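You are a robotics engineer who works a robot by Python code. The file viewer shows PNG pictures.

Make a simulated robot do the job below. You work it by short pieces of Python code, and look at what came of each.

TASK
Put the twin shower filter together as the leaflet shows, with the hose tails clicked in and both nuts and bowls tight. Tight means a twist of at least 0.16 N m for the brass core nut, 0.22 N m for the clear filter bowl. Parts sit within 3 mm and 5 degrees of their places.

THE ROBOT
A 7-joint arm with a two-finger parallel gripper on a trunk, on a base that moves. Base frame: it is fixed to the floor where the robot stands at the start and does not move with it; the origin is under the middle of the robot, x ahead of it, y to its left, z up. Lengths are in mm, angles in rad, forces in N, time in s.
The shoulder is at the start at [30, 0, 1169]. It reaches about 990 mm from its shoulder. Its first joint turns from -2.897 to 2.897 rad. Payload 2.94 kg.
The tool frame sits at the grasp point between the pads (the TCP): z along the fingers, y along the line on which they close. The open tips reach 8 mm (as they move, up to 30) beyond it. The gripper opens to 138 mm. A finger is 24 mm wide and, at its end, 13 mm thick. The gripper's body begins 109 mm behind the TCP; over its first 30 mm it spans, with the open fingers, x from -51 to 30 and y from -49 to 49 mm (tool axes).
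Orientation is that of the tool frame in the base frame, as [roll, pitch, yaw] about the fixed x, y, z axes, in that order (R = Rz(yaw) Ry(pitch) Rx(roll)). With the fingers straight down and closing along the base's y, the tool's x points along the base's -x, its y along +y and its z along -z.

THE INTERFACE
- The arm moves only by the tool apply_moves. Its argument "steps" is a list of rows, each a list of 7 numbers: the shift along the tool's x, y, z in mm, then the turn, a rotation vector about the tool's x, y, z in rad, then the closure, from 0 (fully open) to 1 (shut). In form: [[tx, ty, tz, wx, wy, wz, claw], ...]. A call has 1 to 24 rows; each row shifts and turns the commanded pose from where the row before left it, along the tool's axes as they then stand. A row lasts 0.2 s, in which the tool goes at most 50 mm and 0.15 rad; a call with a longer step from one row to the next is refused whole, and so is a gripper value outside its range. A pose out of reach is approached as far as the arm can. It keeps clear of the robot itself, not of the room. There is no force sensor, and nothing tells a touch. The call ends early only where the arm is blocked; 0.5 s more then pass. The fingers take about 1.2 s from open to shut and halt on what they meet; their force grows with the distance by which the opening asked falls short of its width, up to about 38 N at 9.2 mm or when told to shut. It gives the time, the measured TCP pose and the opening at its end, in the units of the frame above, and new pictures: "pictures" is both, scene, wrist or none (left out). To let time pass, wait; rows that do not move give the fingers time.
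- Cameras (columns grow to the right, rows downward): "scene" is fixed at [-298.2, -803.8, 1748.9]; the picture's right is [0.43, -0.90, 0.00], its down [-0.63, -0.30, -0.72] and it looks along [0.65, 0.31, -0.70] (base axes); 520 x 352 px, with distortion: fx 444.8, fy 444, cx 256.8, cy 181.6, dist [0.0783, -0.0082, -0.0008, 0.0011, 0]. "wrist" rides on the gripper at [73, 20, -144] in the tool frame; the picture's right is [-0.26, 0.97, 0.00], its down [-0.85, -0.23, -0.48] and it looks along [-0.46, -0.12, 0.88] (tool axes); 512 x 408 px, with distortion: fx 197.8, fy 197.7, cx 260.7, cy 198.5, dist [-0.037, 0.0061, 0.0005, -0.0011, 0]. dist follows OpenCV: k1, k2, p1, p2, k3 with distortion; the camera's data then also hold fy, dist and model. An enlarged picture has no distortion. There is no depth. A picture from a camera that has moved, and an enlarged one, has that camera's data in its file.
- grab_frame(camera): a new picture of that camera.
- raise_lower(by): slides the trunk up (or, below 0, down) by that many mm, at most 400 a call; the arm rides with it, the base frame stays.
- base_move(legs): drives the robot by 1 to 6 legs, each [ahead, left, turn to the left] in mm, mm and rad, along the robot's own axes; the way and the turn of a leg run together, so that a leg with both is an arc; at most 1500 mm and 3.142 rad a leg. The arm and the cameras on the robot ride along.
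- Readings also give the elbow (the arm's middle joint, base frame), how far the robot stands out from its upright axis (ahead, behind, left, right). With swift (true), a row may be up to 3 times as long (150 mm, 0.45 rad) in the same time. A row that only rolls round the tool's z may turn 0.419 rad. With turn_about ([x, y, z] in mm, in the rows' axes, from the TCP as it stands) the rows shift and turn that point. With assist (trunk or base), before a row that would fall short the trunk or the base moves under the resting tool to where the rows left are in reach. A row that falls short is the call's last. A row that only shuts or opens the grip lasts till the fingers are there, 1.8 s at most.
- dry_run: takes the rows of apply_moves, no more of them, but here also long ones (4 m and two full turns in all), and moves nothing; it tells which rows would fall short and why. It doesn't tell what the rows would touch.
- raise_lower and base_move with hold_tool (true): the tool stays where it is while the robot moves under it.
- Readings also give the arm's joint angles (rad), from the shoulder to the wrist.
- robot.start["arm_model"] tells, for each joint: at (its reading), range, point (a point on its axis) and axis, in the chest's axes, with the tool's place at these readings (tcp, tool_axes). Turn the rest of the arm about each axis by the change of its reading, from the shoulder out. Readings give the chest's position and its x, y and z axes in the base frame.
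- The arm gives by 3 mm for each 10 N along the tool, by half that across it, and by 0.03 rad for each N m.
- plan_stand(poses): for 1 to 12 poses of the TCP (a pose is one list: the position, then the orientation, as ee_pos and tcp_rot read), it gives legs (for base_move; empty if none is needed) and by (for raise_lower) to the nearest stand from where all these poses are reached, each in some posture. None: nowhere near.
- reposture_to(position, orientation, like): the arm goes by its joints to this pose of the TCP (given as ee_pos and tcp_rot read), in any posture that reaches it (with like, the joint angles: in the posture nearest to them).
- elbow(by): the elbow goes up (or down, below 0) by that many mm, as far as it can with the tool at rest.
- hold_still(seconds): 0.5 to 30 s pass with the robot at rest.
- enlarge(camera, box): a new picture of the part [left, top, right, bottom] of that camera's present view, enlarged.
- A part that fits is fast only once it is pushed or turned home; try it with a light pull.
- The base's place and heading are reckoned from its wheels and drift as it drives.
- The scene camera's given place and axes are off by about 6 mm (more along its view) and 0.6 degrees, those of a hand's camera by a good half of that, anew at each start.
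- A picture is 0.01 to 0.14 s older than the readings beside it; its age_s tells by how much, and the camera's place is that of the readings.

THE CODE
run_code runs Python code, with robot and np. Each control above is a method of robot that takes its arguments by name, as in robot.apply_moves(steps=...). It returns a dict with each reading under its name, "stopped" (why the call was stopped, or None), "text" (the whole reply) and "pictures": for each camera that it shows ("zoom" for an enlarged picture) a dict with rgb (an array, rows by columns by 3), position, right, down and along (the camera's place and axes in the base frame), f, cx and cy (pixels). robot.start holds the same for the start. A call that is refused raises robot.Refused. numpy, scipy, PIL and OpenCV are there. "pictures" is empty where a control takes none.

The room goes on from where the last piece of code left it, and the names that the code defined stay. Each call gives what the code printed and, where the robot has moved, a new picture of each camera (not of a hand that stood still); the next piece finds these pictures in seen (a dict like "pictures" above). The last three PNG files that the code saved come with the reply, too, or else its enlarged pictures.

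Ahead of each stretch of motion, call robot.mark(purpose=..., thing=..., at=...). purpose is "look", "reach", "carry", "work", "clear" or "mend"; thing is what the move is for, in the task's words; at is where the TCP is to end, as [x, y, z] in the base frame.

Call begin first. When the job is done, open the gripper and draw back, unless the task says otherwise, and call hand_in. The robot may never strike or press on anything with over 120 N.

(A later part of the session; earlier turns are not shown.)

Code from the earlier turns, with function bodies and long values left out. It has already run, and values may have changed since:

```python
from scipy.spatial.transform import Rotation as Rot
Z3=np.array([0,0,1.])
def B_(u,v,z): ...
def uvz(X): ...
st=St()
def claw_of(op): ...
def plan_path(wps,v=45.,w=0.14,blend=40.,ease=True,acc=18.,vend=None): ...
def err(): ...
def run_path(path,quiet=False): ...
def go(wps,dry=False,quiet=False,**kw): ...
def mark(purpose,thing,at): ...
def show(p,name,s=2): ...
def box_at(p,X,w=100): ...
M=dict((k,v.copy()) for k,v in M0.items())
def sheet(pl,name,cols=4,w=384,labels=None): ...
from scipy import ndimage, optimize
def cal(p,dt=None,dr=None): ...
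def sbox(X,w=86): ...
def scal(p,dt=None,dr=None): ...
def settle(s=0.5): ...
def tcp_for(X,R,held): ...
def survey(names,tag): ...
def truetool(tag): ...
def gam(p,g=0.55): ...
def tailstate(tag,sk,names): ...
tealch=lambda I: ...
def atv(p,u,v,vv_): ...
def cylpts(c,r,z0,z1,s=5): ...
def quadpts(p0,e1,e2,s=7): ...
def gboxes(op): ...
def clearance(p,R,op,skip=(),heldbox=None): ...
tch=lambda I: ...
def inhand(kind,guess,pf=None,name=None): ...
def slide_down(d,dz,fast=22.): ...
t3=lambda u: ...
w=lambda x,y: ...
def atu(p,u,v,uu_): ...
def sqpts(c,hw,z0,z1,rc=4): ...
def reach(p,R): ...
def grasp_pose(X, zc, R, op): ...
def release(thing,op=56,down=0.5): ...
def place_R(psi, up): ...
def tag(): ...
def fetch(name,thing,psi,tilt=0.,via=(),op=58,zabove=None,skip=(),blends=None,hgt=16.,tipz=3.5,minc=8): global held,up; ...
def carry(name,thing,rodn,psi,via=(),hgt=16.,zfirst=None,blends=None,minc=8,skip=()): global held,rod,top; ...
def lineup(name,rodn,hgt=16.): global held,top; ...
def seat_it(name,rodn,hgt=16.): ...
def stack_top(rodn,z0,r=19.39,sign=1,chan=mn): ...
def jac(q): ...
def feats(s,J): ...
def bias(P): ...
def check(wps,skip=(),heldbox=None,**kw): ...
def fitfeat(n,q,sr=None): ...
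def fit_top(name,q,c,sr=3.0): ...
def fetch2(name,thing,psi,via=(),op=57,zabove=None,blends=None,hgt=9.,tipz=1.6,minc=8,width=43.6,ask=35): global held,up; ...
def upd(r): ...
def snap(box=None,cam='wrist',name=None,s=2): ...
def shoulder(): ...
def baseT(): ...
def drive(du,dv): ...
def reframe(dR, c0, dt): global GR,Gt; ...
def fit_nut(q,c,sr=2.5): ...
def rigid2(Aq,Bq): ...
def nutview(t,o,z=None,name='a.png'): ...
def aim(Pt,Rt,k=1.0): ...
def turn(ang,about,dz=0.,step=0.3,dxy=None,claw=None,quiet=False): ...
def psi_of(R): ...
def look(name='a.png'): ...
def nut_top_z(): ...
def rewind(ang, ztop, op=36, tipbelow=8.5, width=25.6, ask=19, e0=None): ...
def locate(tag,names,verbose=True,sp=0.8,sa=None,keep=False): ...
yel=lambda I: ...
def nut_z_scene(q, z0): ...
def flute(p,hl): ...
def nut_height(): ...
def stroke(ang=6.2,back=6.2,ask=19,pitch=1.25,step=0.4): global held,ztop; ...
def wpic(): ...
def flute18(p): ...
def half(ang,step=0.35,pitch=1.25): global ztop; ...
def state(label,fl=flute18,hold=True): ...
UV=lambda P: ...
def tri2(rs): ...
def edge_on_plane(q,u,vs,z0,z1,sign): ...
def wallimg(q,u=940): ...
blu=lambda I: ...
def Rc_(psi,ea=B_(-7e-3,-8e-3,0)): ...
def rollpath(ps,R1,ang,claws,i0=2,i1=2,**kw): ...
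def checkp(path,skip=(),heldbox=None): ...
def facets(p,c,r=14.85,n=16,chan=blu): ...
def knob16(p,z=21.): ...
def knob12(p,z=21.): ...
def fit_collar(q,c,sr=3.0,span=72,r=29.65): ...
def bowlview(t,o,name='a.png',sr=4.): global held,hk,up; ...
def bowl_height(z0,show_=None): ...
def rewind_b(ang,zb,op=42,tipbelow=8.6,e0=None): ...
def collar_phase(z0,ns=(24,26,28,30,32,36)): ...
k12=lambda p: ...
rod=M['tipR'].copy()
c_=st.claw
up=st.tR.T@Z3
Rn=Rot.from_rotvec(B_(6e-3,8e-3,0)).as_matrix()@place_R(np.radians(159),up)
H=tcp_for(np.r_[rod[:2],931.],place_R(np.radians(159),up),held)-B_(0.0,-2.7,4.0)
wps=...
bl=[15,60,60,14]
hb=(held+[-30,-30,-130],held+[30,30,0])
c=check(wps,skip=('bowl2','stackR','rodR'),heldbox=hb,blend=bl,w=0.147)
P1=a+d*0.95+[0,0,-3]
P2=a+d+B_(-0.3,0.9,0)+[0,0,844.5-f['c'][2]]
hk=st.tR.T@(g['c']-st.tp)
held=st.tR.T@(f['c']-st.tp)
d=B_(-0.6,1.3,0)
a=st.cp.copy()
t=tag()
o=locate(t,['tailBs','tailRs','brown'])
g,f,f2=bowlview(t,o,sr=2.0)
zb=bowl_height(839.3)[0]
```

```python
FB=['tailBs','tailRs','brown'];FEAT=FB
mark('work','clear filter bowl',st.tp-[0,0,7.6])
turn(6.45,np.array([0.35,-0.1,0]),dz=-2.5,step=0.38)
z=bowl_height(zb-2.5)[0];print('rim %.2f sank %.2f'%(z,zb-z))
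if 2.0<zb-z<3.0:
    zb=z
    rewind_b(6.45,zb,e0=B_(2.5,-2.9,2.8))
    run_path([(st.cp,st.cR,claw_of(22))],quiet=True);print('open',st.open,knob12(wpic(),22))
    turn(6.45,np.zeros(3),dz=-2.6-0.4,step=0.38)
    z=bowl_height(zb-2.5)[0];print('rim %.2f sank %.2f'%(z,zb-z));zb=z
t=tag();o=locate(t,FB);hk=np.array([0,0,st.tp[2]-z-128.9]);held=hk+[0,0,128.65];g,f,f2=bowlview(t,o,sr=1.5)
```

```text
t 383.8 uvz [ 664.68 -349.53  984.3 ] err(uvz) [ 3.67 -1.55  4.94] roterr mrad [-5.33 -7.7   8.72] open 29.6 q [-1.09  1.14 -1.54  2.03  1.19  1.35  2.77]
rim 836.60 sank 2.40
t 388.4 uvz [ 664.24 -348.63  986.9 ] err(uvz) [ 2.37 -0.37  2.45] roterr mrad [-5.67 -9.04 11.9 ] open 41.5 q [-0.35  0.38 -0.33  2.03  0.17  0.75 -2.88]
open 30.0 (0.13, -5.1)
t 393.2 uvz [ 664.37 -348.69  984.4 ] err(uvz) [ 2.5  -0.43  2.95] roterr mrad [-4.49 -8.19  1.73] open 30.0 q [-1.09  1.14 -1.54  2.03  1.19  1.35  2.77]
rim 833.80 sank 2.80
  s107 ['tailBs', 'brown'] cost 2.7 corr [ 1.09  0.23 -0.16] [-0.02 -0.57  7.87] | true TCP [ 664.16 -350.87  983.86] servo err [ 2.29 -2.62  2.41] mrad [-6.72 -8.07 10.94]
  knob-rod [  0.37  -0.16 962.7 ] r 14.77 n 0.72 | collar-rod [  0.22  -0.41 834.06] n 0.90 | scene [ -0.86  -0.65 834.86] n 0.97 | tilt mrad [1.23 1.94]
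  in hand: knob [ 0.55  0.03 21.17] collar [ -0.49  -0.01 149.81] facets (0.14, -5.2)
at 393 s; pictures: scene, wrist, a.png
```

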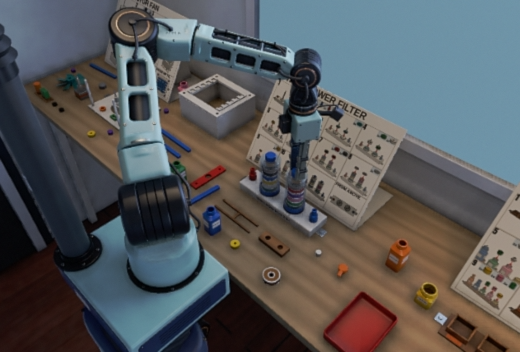

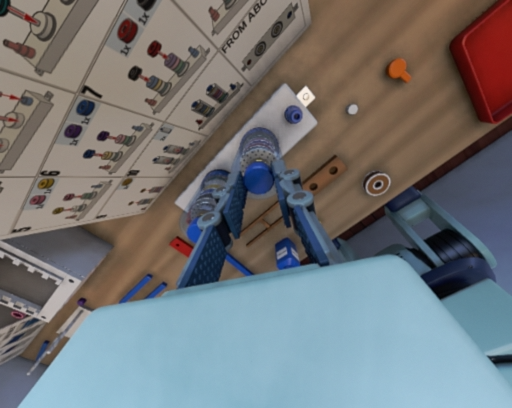

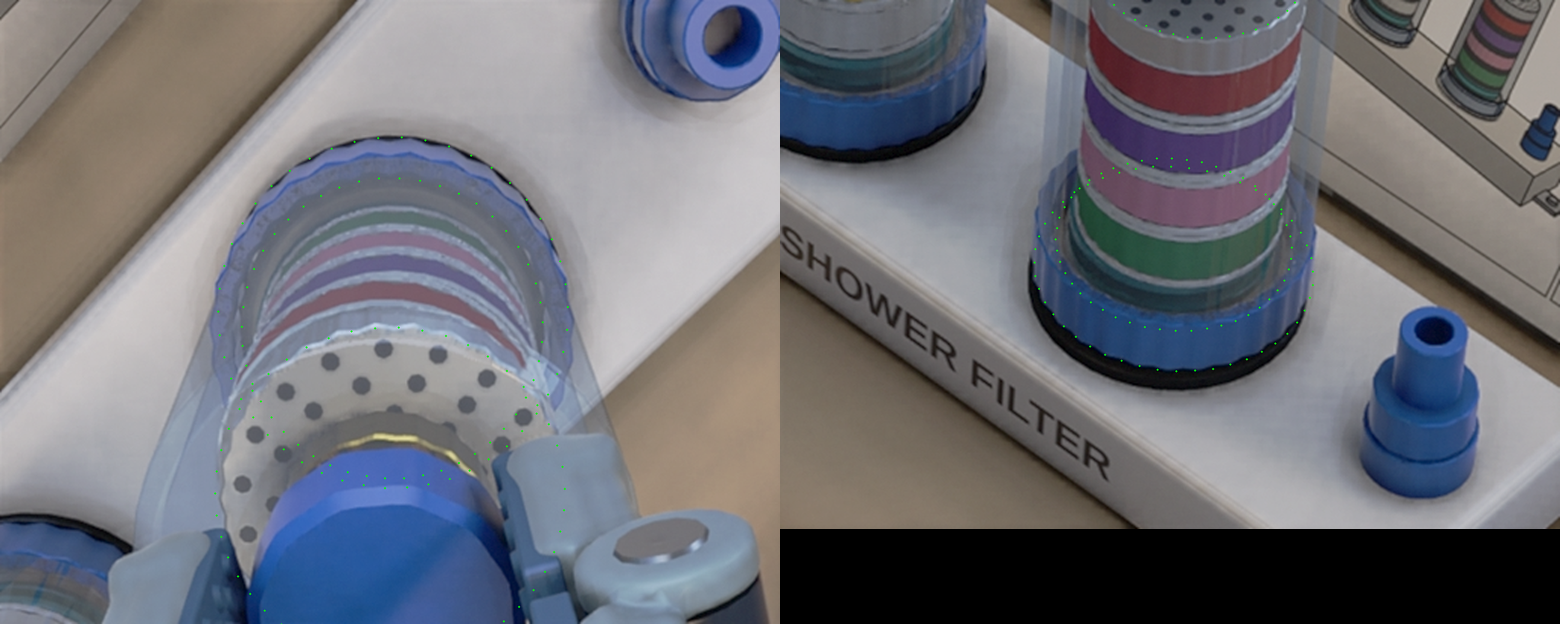

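```python
mark('work','clear filter bowl',st.tp-[0,0,2.4])
rewind_b(6.45,zb,e0=B_(2.3,-2.7,2.5))
run_path([(st.cp,st.cR,1.0)],quiet=True);print('open',st.open,knob12(wpic(),21.5))
steps_=np.r_[0.19,np.full(14,0.385),0.27,0.17,0.11,0.08,0.07,0.06,0.06,0.05];print(steps_.sum(),len(steps_))
cum=np.cumsum(steps_);a=st.cp.copy();R0_=st.cR.copy()
run_path([(a-[0,0,2.7*min(1,c_/6.1)],R0_@Rot.from_euler('z',c_).as_matrix(),1.0) for c_ in cum])
pb=state('turned',fl=k12)
z=bowl_height(831.4);print('rim %.2f sank %.2f'%(z[0],zb-z[0]),collar_phase(z[0],(28,30)))
sheet([gam(pb,.7),gam(z[2],.7)],'a.png',cols=2,w=780)
```

```text
t 398.1 uvz [ 665.   -348.67  984.7 ] err(uvz) [ 2.93 -0.22  2.75] roterr mrad [-10.15  -9.46   3.89] open 42.2 q [-0.36  0.39 -0.34  2.03  0.17  0.74 -2.88]
open 29.9 (0.15, 4.9)
6.449999999999999 23
t 403.8 uvz [ 662.92 -348.78  980.9 ] err(uvz) [ 0.85 -0.33  1.65] roterr mrad [-8.85 -8.01 28.71] open 29.7 q [-1.1   1.14 -1.53  2.03  1.19  1.34  2.75]
turned q7 2.752 -> 2.754 read yaw err 28.7 -> 24.7 true yaw err 26.6 psi 150.97 flutes (0.15, -14.3) open 29.7 ['tailBs', 'tailRs', 'brown'] pos err [ 1.67 -2.24  1.71]
rim 831.40 sank 2.40 {28: (np.float64(1.54), 0.1), 30: (np.float64(1.44), 2.4)}
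at 404 s; pictures: scene, wrist, a.png
```

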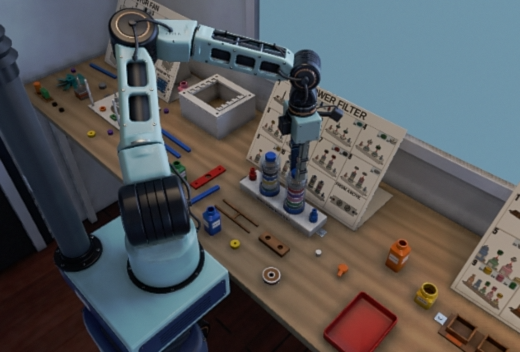

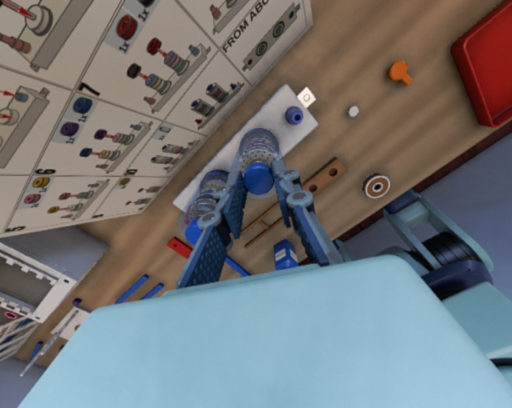

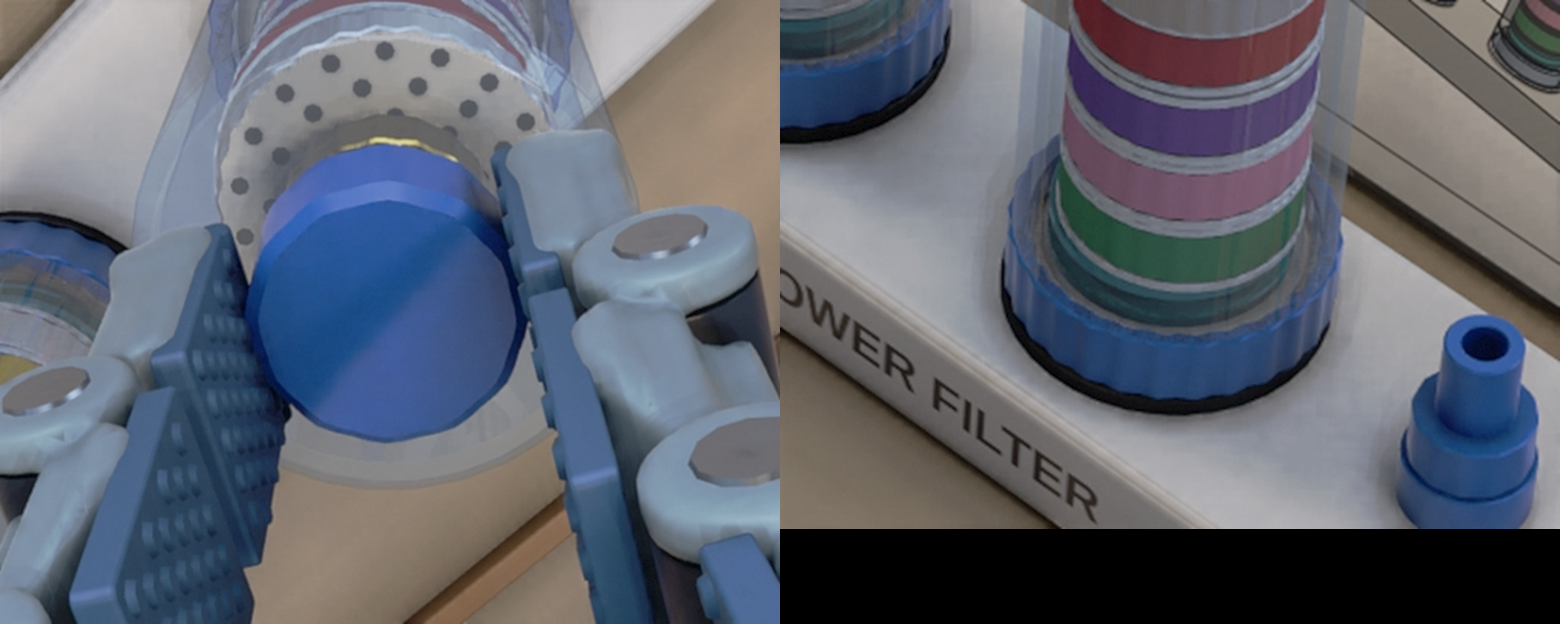

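```python
a=st.cp.copy();Pend=B_(640,-345,1100);y0=err()[1][2]*1000
mark('clear','clear filter bowl',Pend)
run_path([(a,st.cR,claw_of(48))],quiet=True);print('spring-back %.1f mrad'%(y0-err()[1][2]*1000),collar_phase(831.4,(28,30)))
wps=[(a+[0,0,50],Rc_(psi_of(st.cR)+5),claw_of(60)),(Pend,Rc_(psi_of(st.cR)+25),claw_of(100))]
c=check(wps,skip=('stackR','rodR','bowl2'),blend=20)
if c>20: go(wps,blend=20);settle()
s1=scal(snap(sbox(B_(664,-304,880),100),cam='scene'))
pf=snap();w1=snap(box_at(cal(pf),B_(664,-304,880),230))
show(gam(s1,.75),'a.png',2);show(gam(w1,.75),'b.png',2);snap(cam='scene',name='c.png');
```

```text
spring-back 17.0 mrad {28: (np.float64(1.54), 0.1), 30: (np.float64(1.42), 2.4)}
  check: 7 rows; nearest (24.1, 'bowlL', 8, 1, array([ 662., -348.,  990.])) | every row is in reach
t 406.8 uvz [ 641.94 -344.87 1101.4 ] err(uvz) [1.94 0.13 1.4 ] roterr mrad [ -7.94 -11.95   6.38] open 99.6 q [-1.22  0.94 -1.75  1.96  0.92  1.47  2.45]
at 407 s; pictures: scene, wrist, a.png, b.png, c.png
```

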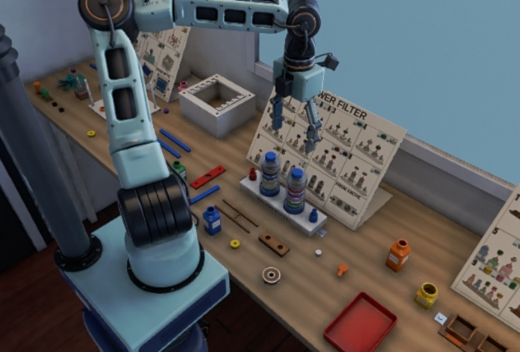

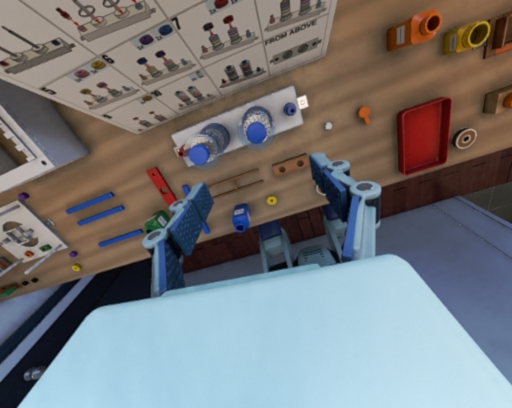

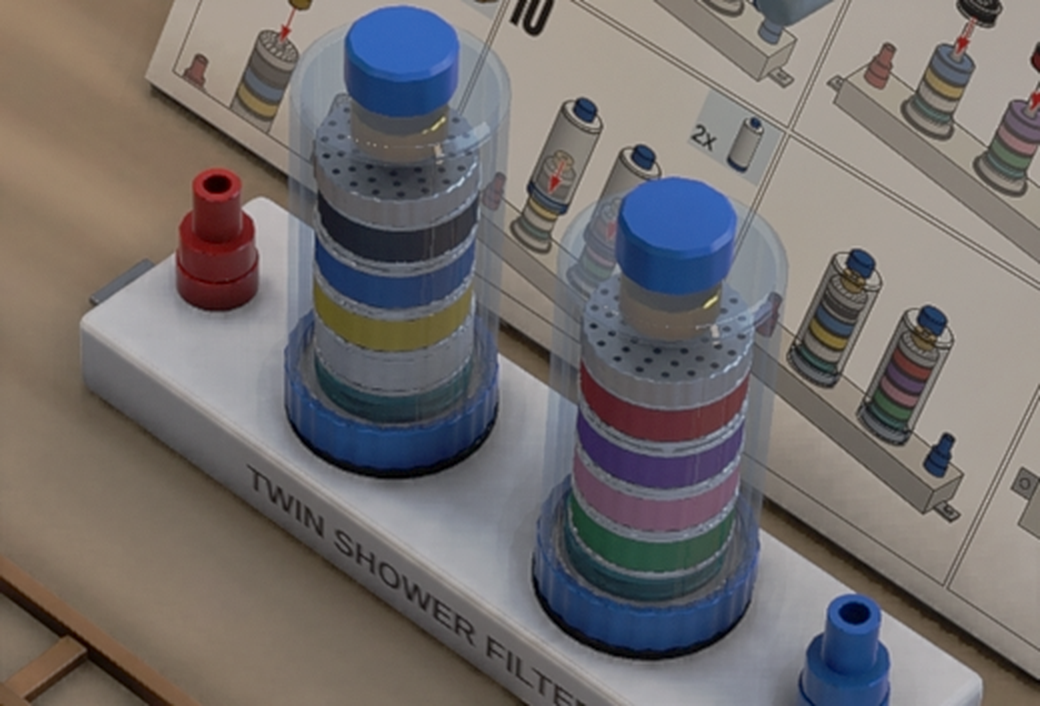

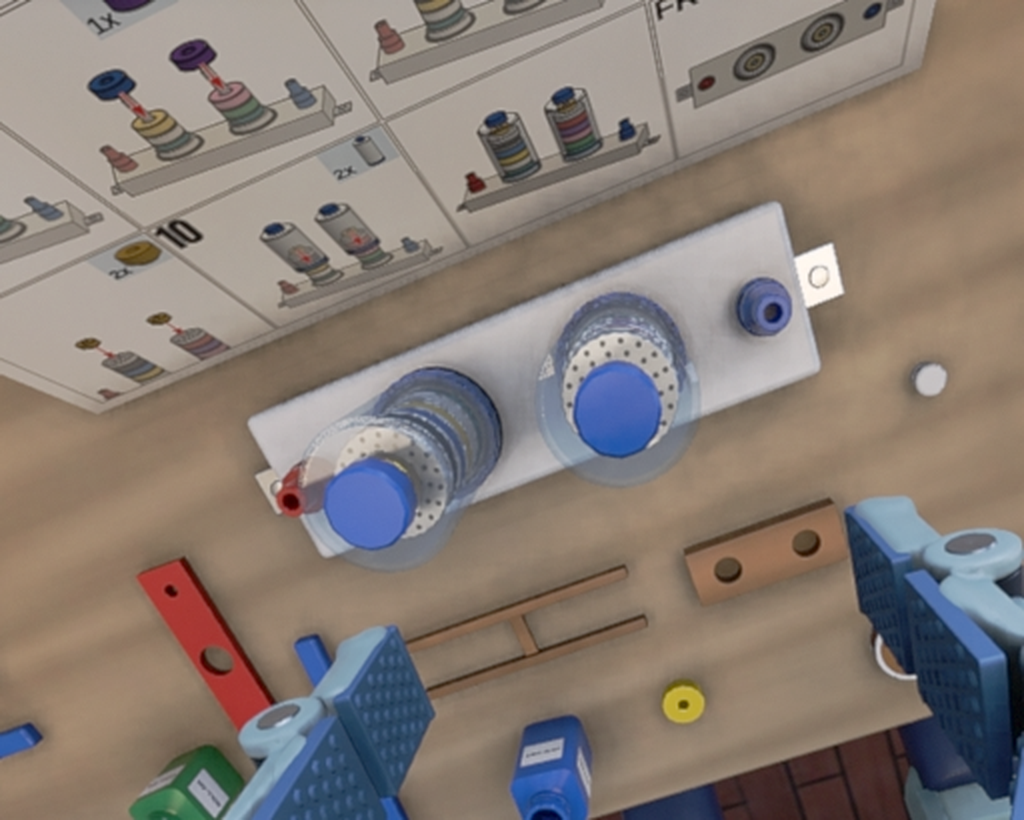

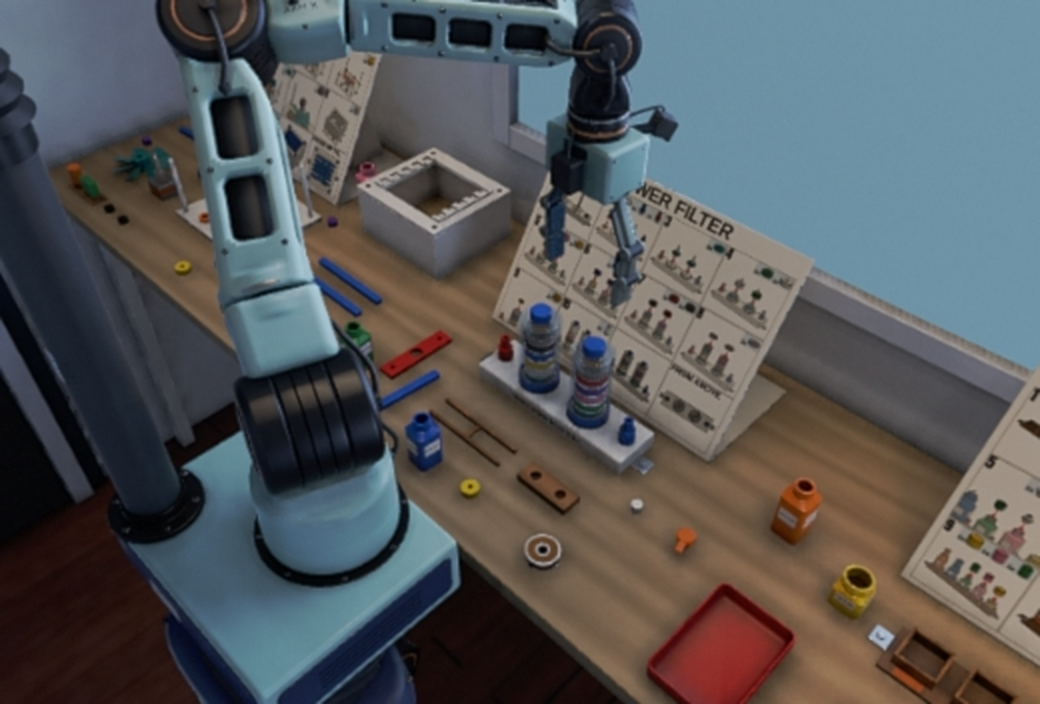

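```python
p0=robot.start['pictures']['scene']['rgb'];p1=snap(cam='scene')['rgb']
d=np.abs(ndimage.gaussian_filter(p0.astype(float),(1,1,0))-ndimage.gaussian_filter(p1.astype(float),(1,1,0))).max(2)
sheet([p0,p1,np.repeat(np.clip(d*4,0,255).astype(np.uint8)[...,None],3,2)],'a.png',cols=2,w=780)
for n in('tipL','tipR'):
    rod=M[n].copy();print(n,'rim %.2f'%bowl_height(831.4)[0],collar_phase(831.4,(28,)))
s2=snap([300,170,340,197],cam='scene');s3=snap(sbox(B_(664,-304,875),112),cam='scene')
sheet([gam(s2,.75),gam(s3,.75)],'b.png',cols=2,w=780)
```

```text
tipL rim 831.35 {28: (np.float64(0.67), 1.5)}
tipR rim 831.40 {28: (np.float64(1.49), -0.1)}
at 407 s; pictures: a.png, b.png
```

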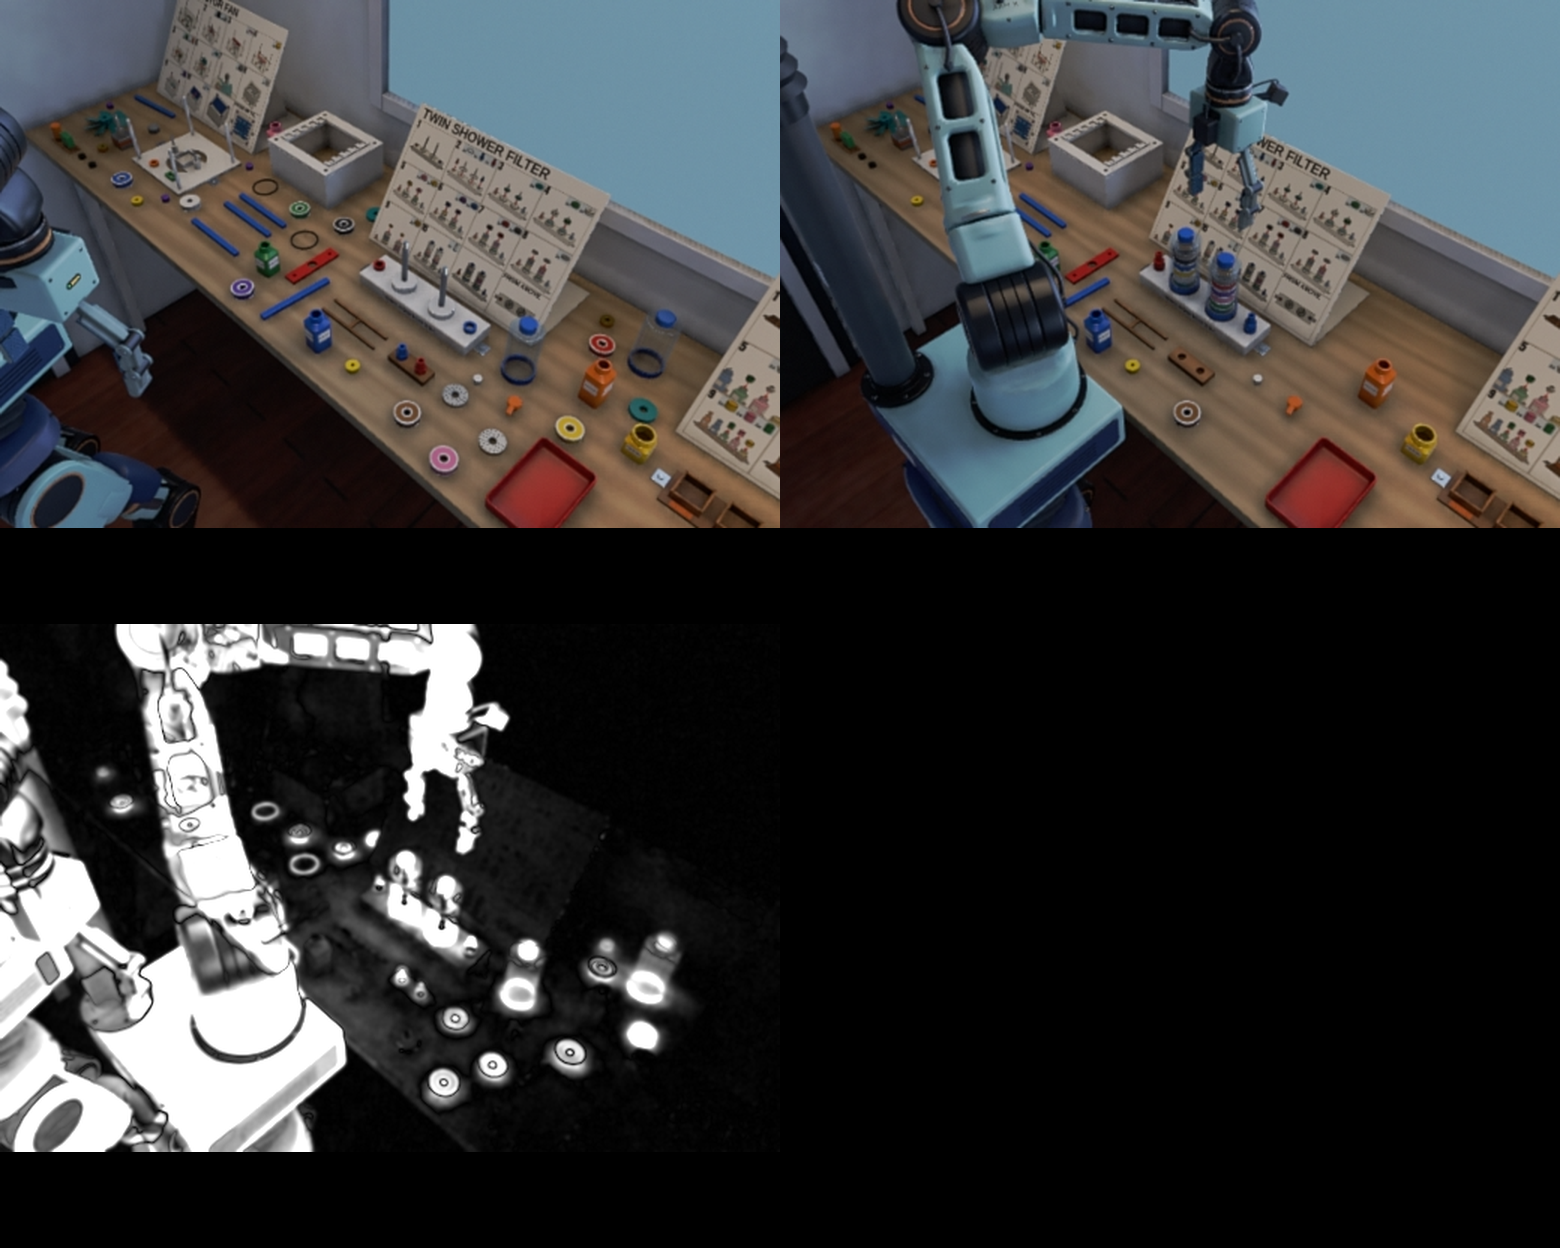

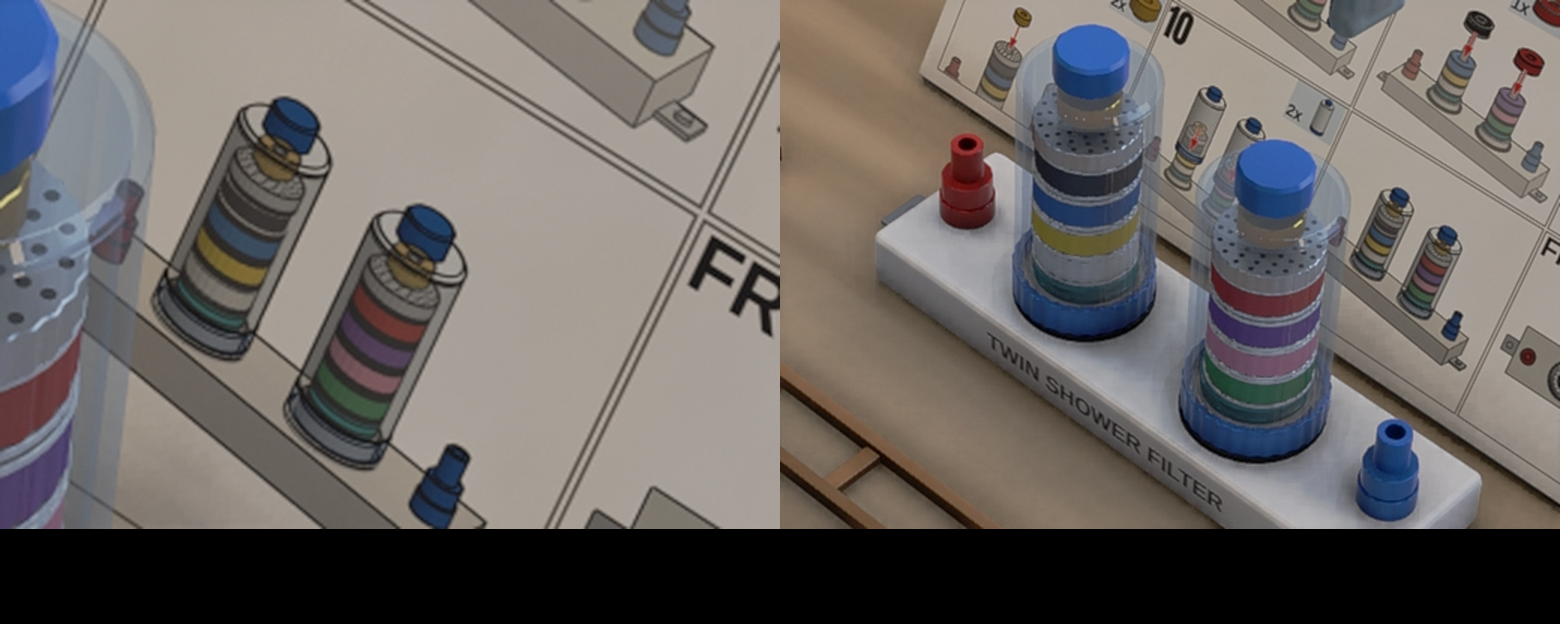

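Request:
hand_in()

```text
Handed in.
```

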